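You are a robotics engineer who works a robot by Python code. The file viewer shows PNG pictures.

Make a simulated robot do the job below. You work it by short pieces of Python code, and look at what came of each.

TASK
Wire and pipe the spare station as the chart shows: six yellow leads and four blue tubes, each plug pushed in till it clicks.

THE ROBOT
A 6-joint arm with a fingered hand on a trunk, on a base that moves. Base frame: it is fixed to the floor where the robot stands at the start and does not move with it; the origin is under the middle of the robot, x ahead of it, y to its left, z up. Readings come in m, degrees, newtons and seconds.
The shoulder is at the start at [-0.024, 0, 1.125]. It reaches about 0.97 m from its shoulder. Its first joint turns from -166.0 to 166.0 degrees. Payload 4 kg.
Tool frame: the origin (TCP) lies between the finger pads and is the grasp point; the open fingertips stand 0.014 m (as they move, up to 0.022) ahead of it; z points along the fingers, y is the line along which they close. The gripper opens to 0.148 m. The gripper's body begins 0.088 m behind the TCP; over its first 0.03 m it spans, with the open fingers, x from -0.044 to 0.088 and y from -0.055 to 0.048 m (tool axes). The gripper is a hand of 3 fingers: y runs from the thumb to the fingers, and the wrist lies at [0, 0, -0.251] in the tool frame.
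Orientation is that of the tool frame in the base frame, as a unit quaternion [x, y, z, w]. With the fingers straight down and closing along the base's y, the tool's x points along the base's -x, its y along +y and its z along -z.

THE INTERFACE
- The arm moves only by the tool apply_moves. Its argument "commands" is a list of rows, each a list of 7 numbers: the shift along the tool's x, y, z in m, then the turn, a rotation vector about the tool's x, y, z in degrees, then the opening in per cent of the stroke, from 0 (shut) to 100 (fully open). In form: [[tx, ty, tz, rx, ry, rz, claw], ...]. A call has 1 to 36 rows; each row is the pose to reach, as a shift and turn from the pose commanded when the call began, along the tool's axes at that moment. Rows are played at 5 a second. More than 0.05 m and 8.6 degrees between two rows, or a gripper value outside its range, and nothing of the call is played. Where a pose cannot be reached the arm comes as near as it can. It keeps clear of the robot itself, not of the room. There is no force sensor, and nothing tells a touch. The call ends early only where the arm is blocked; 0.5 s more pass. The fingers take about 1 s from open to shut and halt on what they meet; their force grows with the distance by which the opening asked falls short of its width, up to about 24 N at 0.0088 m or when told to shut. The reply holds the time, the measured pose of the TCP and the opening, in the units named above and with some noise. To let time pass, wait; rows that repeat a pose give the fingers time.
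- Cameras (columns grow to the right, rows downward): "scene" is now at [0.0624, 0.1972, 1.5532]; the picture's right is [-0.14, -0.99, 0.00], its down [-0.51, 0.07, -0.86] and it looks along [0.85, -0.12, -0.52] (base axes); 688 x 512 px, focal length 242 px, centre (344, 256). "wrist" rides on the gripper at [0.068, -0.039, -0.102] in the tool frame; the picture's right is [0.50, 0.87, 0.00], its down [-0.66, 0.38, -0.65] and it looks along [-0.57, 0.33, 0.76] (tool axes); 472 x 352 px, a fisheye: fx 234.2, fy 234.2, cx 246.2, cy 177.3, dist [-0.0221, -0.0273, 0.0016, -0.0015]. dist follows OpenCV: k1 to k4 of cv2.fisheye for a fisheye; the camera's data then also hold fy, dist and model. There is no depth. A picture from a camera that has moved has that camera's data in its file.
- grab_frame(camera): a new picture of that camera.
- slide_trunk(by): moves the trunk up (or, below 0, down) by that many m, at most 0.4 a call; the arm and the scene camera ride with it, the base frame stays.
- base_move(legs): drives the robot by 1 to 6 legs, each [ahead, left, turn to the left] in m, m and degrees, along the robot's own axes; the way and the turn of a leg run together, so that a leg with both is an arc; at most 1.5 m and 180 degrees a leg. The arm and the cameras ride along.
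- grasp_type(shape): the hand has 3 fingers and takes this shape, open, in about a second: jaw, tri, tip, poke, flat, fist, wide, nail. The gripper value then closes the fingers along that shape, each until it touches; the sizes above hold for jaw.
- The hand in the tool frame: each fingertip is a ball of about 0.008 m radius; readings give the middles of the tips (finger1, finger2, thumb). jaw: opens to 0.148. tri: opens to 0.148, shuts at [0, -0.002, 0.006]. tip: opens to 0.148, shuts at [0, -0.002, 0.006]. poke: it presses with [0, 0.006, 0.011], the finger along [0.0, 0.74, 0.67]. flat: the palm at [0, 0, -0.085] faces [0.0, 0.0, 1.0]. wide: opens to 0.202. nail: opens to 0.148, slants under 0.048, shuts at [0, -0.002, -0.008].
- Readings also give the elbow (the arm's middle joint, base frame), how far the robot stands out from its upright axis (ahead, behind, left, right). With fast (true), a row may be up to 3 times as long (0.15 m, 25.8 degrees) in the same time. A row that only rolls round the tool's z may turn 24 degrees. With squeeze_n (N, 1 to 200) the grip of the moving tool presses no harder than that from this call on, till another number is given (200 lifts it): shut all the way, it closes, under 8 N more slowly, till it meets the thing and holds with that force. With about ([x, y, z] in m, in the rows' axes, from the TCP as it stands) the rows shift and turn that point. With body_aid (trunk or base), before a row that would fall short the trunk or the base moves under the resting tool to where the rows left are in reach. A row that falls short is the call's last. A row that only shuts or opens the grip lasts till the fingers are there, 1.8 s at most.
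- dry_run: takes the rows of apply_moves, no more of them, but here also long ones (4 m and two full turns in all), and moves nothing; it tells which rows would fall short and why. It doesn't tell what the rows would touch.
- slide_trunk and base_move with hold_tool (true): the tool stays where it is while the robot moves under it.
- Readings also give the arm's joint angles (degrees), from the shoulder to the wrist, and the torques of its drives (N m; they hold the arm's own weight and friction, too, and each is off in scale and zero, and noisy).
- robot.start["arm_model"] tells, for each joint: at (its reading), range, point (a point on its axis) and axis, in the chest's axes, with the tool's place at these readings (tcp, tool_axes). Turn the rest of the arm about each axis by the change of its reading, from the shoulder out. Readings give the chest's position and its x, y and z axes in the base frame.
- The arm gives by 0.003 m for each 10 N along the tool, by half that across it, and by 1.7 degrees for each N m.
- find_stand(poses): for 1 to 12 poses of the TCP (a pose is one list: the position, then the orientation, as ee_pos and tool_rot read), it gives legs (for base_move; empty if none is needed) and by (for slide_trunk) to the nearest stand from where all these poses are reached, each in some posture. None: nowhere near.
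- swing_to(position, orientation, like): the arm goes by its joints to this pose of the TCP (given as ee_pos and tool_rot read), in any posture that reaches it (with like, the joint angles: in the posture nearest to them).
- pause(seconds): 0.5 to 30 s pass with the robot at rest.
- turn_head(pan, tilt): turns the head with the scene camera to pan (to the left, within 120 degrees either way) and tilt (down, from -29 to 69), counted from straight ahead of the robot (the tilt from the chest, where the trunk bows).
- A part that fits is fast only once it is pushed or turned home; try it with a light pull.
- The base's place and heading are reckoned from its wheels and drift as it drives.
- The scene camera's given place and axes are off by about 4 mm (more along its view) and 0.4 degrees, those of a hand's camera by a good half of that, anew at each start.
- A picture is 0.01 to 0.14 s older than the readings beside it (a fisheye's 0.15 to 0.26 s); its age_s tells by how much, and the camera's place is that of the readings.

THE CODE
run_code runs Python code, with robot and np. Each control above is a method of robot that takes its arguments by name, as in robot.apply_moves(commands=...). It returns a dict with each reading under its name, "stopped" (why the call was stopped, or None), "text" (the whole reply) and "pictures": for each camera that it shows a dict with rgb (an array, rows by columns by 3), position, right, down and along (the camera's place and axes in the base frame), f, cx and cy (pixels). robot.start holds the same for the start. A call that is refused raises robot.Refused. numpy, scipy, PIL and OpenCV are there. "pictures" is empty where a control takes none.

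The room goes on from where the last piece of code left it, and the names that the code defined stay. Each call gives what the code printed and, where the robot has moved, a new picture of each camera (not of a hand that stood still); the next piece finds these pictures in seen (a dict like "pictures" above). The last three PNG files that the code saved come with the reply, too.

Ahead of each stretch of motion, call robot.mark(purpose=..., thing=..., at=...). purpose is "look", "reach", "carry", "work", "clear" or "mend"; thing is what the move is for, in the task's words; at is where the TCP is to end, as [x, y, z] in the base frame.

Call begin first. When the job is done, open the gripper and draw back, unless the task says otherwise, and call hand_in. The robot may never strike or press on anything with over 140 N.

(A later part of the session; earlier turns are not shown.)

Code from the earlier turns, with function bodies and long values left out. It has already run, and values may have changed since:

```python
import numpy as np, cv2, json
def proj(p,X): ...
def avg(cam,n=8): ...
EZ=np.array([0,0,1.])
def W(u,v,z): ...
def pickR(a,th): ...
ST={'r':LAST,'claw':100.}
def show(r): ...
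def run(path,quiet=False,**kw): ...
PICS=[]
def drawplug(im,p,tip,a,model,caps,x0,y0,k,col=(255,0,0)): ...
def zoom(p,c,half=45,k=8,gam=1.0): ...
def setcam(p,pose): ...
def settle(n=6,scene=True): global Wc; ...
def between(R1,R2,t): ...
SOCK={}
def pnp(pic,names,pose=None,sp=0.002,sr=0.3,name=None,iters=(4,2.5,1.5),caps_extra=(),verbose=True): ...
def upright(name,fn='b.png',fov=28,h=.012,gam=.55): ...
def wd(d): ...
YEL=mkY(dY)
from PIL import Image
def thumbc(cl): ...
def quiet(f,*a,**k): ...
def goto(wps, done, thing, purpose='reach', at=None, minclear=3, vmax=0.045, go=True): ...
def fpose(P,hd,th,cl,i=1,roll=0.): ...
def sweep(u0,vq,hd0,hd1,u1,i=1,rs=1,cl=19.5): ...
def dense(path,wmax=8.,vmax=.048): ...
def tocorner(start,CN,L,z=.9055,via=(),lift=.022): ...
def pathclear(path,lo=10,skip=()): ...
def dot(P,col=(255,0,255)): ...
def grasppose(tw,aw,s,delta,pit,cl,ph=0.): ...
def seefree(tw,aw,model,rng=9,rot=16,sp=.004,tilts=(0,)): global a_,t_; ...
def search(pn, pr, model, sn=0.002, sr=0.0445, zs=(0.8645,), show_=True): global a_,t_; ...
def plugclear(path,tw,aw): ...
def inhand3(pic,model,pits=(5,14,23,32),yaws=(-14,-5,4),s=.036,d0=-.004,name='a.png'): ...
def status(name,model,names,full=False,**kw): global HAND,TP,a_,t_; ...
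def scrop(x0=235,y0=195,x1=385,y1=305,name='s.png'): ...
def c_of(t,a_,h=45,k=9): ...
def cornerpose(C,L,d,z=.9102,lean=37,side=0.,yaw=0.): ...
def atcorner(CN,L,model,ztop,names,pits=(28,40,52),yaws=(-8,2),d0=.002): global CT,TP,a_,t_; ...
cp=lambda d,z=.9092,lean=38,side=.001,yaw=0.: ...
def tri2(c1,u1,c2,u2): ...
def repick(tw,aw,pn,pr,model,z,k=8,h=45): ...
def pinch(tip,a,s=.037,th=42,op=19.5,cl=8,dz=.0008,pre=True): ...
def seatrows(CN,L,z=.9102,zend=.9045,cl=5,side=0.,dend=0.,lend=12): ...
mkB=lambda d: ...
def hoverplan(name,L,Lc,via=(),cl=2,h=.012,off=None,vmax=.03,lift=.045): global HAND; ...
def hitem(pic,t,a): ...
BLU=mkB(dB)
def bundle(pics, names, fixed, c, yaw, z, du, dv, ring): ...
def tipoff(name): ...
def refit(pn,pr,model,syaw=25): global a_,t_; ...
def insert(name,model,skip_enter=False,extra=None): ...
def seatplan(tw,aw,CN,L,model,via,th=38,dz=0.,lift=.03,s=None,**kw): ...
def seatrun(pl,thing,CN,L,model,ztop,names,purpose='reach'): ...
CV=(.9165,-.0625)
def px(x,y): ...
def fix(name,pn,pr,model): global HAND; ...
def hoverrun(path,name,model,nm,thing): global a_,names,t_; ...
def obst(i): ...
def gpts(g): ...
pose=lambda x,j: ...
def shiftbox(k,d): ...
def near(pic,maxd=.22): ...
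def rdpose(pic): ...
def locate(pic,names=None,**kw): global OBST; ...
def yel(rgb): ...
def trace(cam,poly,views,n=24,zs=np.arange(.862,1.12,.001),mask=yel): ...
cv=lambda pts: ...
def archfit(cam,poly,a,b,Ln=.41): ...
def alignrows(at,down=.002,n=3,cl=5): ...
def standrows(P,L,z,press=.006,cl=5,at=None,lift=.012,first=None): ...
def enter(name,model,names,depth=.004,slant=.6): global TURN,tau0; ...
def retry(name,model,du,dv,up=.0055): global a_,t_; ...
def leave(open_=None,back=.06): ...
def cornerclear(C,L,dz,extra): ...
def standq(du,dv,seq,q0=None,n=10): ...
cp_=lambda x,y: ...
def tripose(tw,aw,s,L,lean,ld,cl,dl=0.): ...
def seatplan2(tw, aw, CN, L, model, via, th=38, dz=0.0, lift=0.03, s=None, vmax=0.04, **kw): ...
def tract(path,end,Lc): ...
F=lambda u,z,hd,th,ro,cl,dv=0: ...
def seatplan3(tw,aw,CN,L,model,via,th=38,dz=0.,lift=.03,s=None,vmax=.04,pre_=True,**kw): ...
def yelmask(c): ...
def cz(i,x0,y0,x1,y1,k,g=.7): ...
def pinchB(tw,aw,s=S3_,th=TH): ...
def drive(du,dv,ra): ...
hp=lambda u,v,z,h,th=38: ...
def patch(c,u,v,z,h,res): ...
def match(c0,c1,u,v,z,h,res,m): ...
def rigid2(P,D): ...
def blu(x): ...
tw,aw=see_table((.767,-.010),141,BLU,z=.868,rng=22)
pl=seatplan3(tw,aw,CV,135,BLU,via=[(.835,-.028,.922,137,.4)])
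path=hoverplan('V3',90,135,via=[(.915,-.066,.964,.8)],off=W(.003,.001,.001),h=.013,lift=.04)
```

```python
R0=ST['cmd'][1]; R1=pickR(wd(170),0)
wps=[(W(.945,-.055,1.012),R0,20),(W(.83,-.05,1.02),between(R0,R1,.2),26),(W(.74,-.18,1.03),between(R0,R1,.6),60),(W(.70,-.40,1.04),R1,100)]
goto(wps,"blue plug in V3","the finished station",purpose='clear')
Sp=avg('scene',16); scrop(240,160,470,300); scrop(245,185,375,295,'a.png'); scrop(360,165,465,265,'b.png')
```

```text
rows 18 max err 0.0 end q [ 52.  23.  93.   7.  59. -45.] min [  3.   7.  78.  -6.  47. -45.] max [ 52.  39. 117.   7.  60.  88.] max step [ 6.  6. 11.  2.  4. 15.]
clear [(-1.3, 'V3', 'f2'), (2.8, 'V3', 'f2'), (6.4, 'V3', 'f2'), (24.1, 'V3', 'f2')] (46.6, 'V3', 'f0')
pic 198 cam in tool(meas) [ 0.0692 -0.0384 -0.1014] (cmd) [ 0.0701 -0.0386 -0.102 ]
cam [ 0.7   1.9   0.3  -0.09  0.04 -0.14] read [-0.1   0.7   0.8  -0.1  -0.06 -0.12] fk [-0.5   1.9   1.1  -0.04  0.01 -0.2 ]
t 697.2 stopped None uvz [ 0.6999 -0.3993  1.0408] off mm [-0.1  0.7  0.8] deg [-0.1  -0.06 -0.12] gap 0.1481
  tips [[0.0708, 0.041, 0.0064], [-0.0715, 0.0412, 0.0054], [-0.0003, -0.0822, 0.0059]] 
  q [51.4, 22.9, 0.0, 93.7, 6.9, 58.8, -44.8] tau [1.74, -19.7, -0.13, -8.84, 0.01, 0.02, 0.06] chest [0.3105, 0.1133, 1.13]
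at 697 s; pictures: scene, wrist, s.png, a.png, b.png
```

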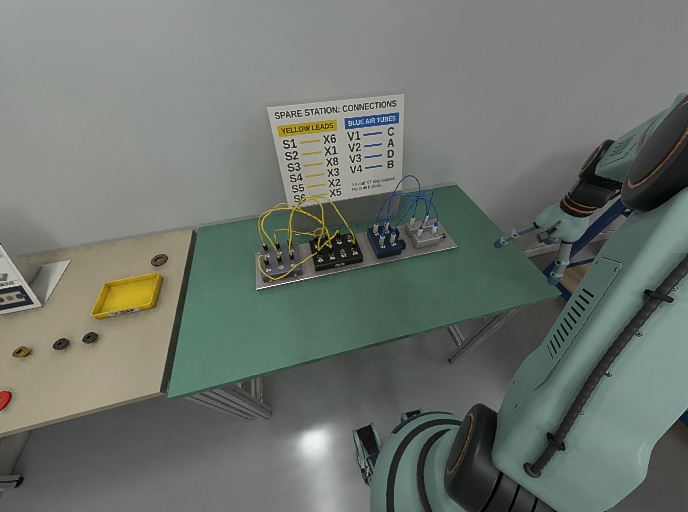

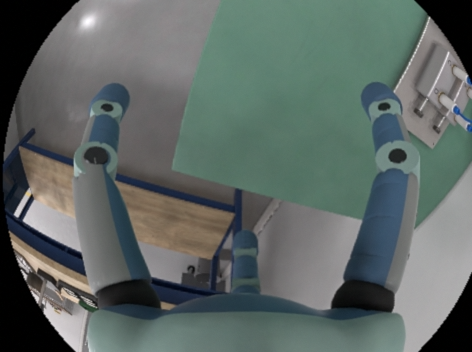

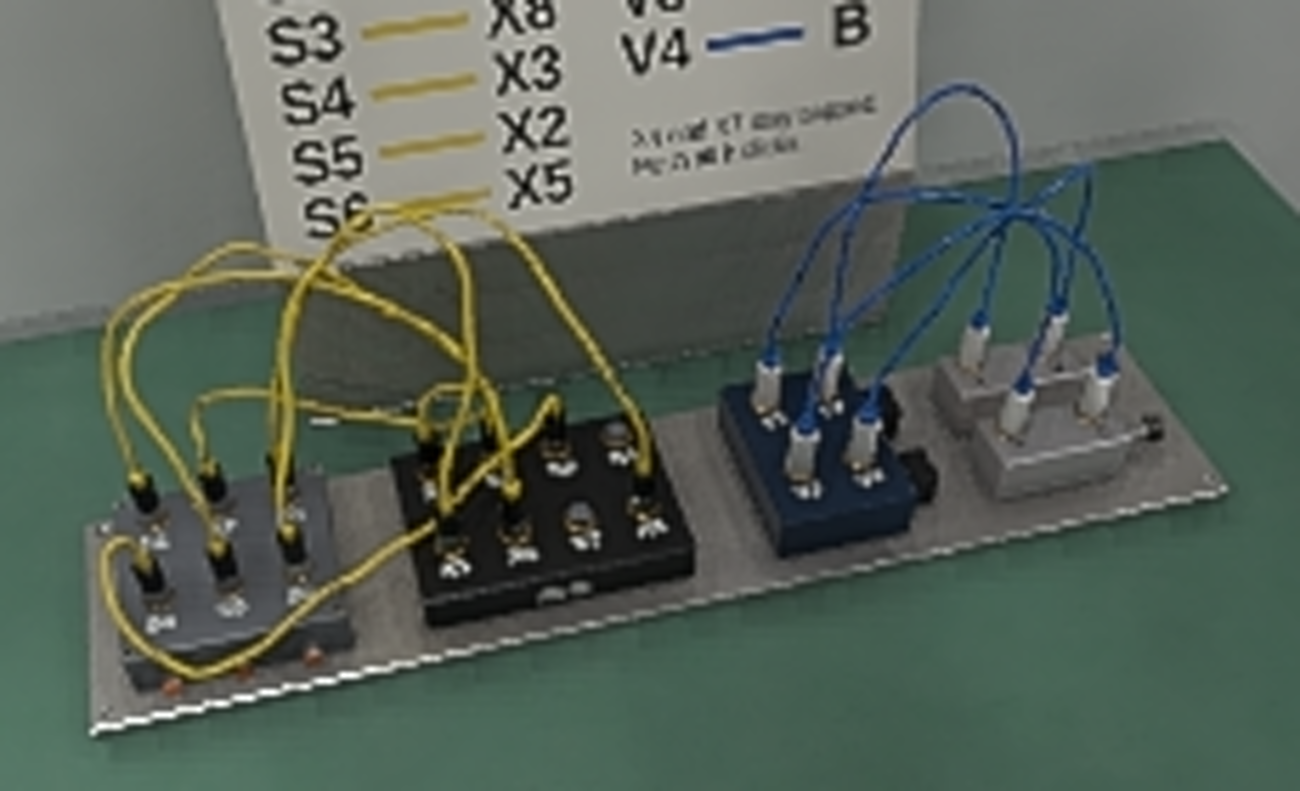

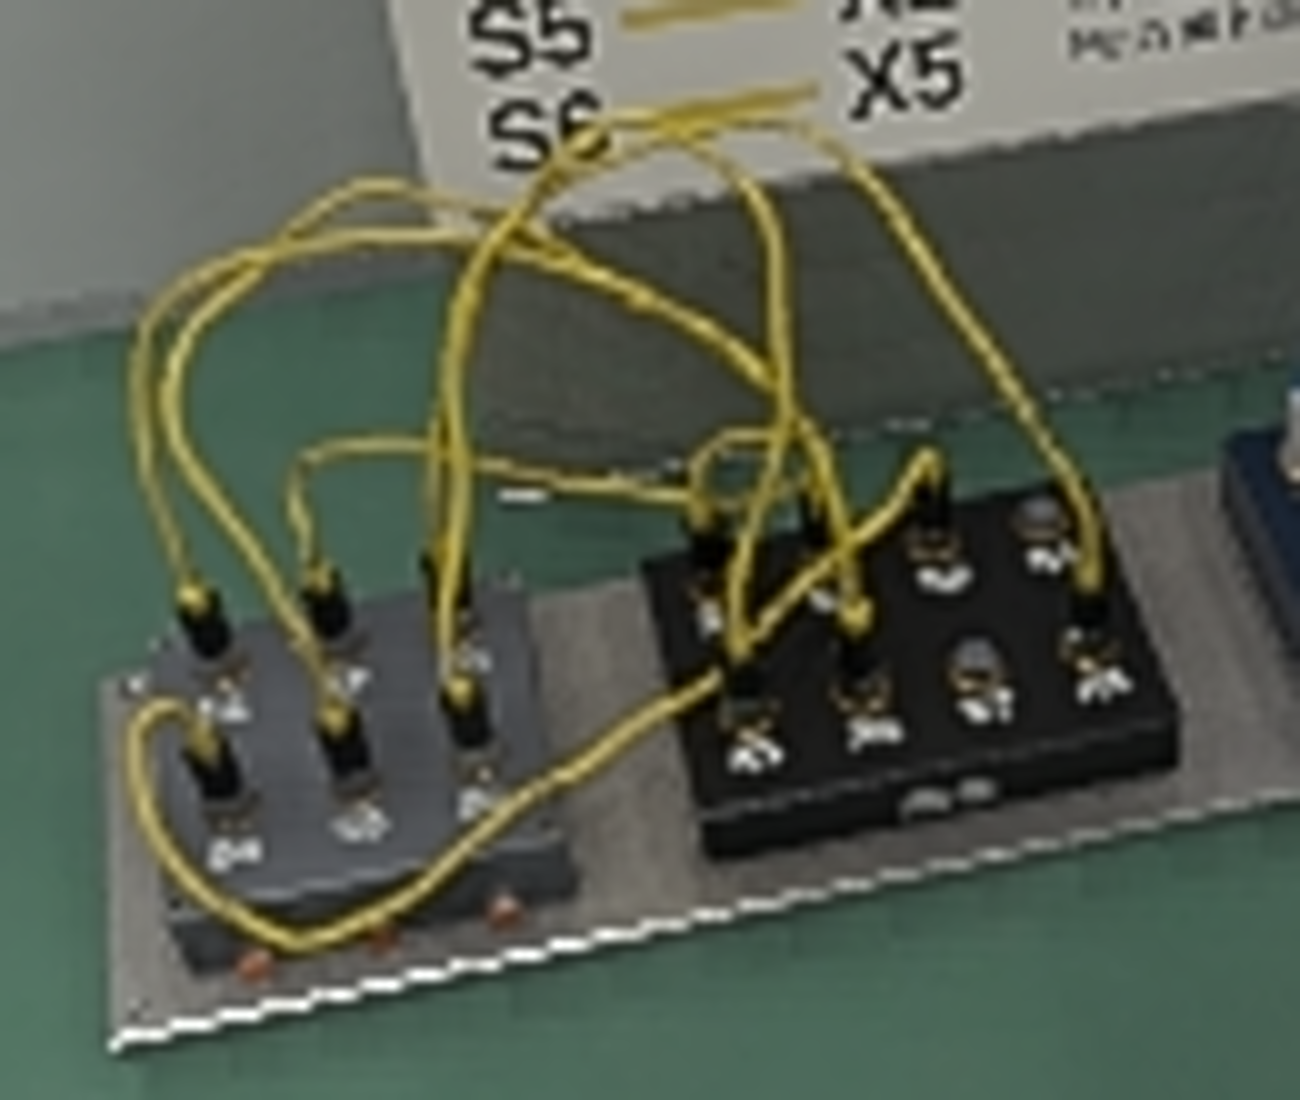

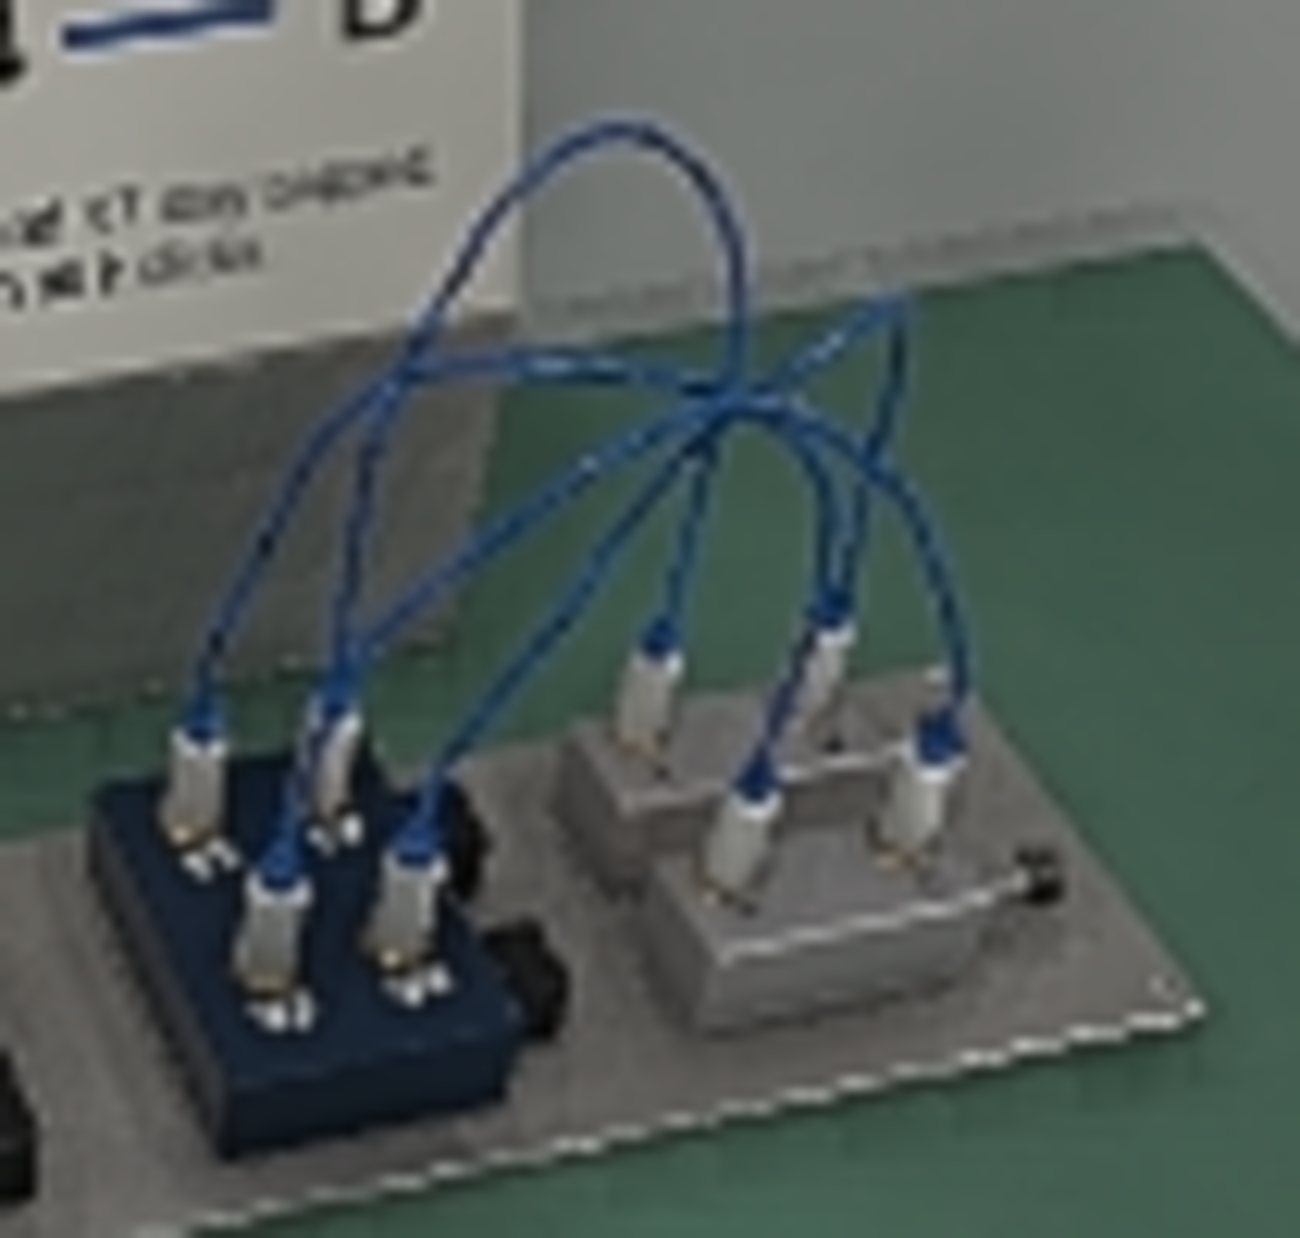

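```python
PICS[165]['TP']=quiet(pnp,PICS[165],['X5','X6','X8','V3','V1'],pose=(PICS[165]['cmd'][0]+W(-.0005,.001,.001),PICS[165]['cmd'][1]),sp=.003,sr=.2,iters=(2.,1.5,1.2))
PICS[198]['TP']=(PICS[198]['cmd'][0]+W(.001,.0015,.001),PICS[198]['cmd'][1])
use=dict(S1=161,S2=161,S3=169,S4=169,S5=169,S6=169,X1=169,X2=152,X3=172,X5=169,X6=165,X8=197,V1=197,V2=182,V3=197,V4=182,A=182,B=186,C=191,D=191)
tiles=[]
for n,i in use.items():
    c=setcam(PICS[i]['W'],PICS[i]['TP']); blue=n[0] in'VABCD'; m=BLU if blue else YEL; tip=SOCK[n]-EZ*(.0125 if blue else .0093)
    h=int(np.clip(.035/np.linalg.norm(SOCK[n]-c['position'])*234*.75,18,45)); k=max(4,round(320/(2*h)))
    try:
        im,xa,ya=zoom(c,proj(c,SOCK[n]+EZ*.018),h,k,.6); drawplug(im,c,tip,-EZ,m[1:],[],xa,ya,k); im=cv2.resize(im,(320,320))
    except Exception as e: im=np.zeros((320,320,3),np.uint8); print(n,e)
    cv2.putText(im,n,(6,24),0,.8,(255,0,255),2); tiles.append(im)
Image.fromarray(np.vstack([np.hstack(tiles[j:j+5]) for j in range(0,20,5)])).save('a.png')
S0=PICS[141]['S']; Image.fromarray(np.hstack([cv2.resize(np.clip(S['rgb'],0,255).astype(np.uint8)[80:420,0:420],None,fx=1.8,fy=1.8) for S in(S0,Sp)])).save('b.png')
```

```text
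V1 2
V2 2
V3 2
V4 2
A 2
B 2
C 2
D 2
at 697 s; pictures: a.png, b.png
```

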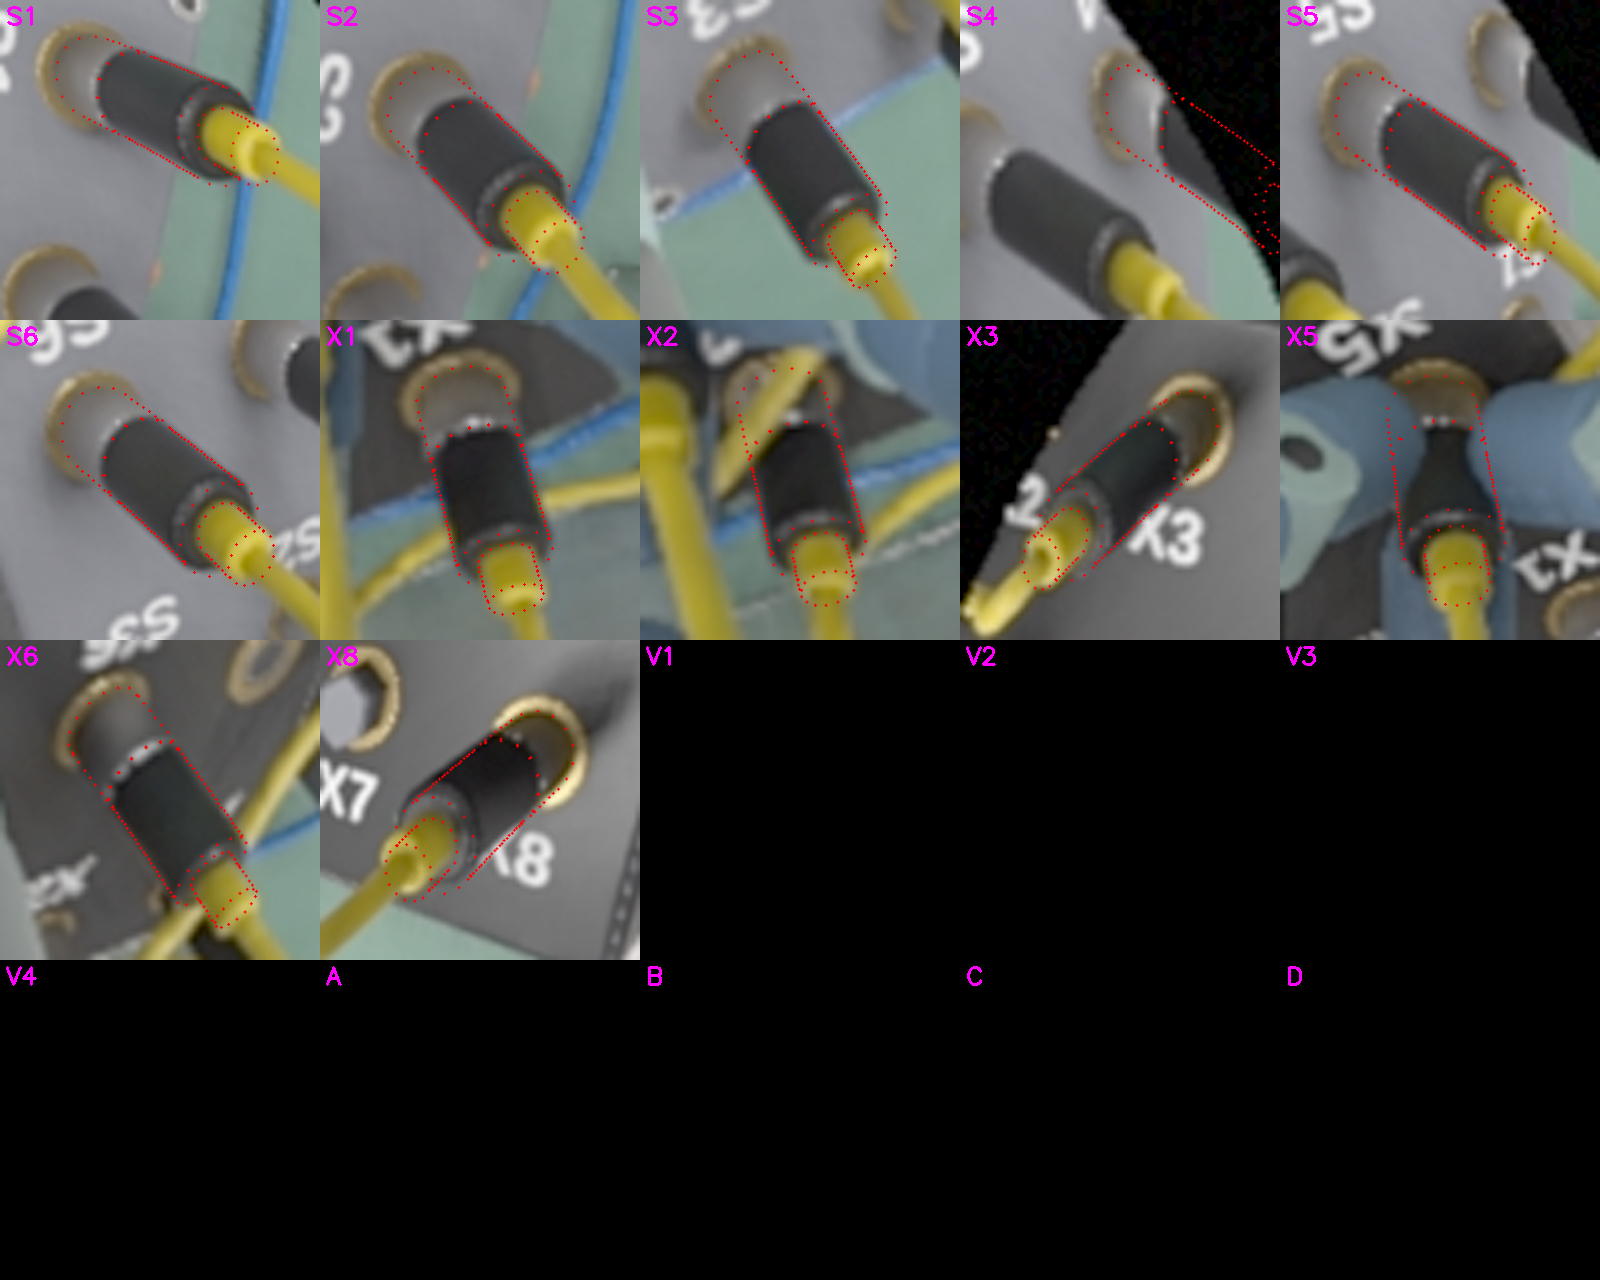

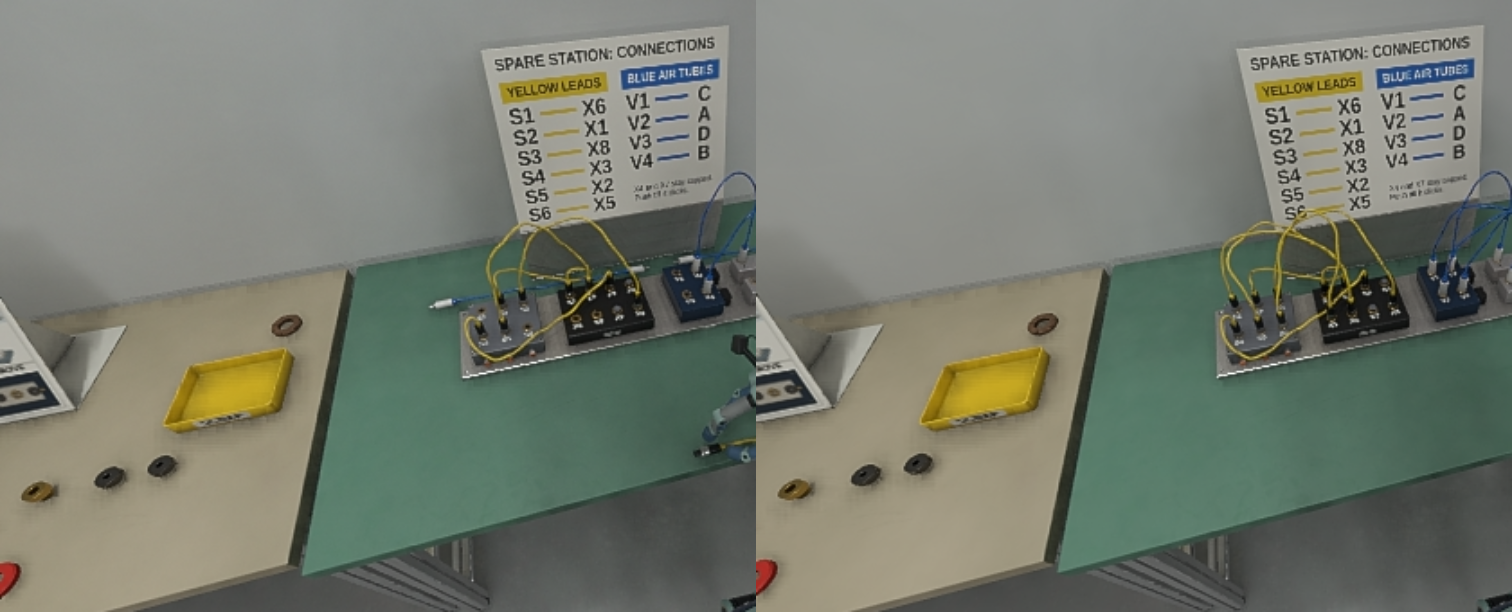

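```python
tiles=[]
for n,i in list(use.items())[12:]:
    c=setcam(PICS[i]['W'],PICS[i]['TP']); tip=SOCK[n]-EZ*.0125
    h=int(np.clip(.035/np.linalg.norm(SOCK[n]-c['position'])*234*.75,18,45)); k=max(4,round(400/(2*h)))
    im,xa,ya=zoom(c,proj(c,SOCK[n]+EZ*.018),h,k,.7); drawplug(im,c,tip,-EZ,BLU,[],xa,ya,k); im=cv2.resize(im,(400,400))
    cv2.putText(im,n,(6,24),0,.8,(255,0,255),2); tiles.append(im)
Image.fromarray(np.vstack([np.hstack(tiles[j:j+4]) for j in(0,4)])).save('a.png')
```

```text
at 697 s; pictures: a.png
```

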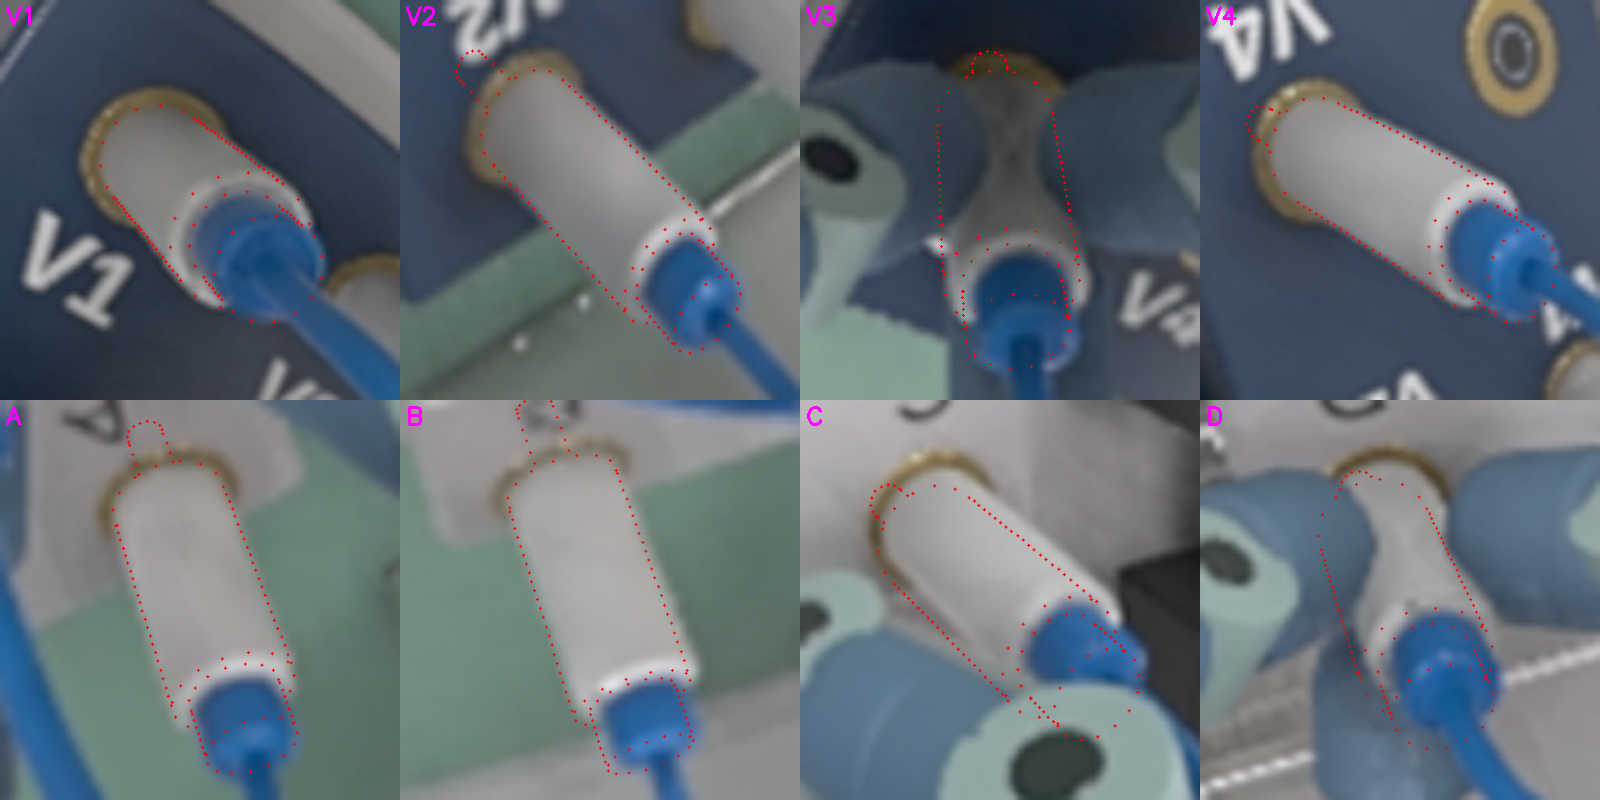

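Request:
hand_in()

```text
Handed in.
```

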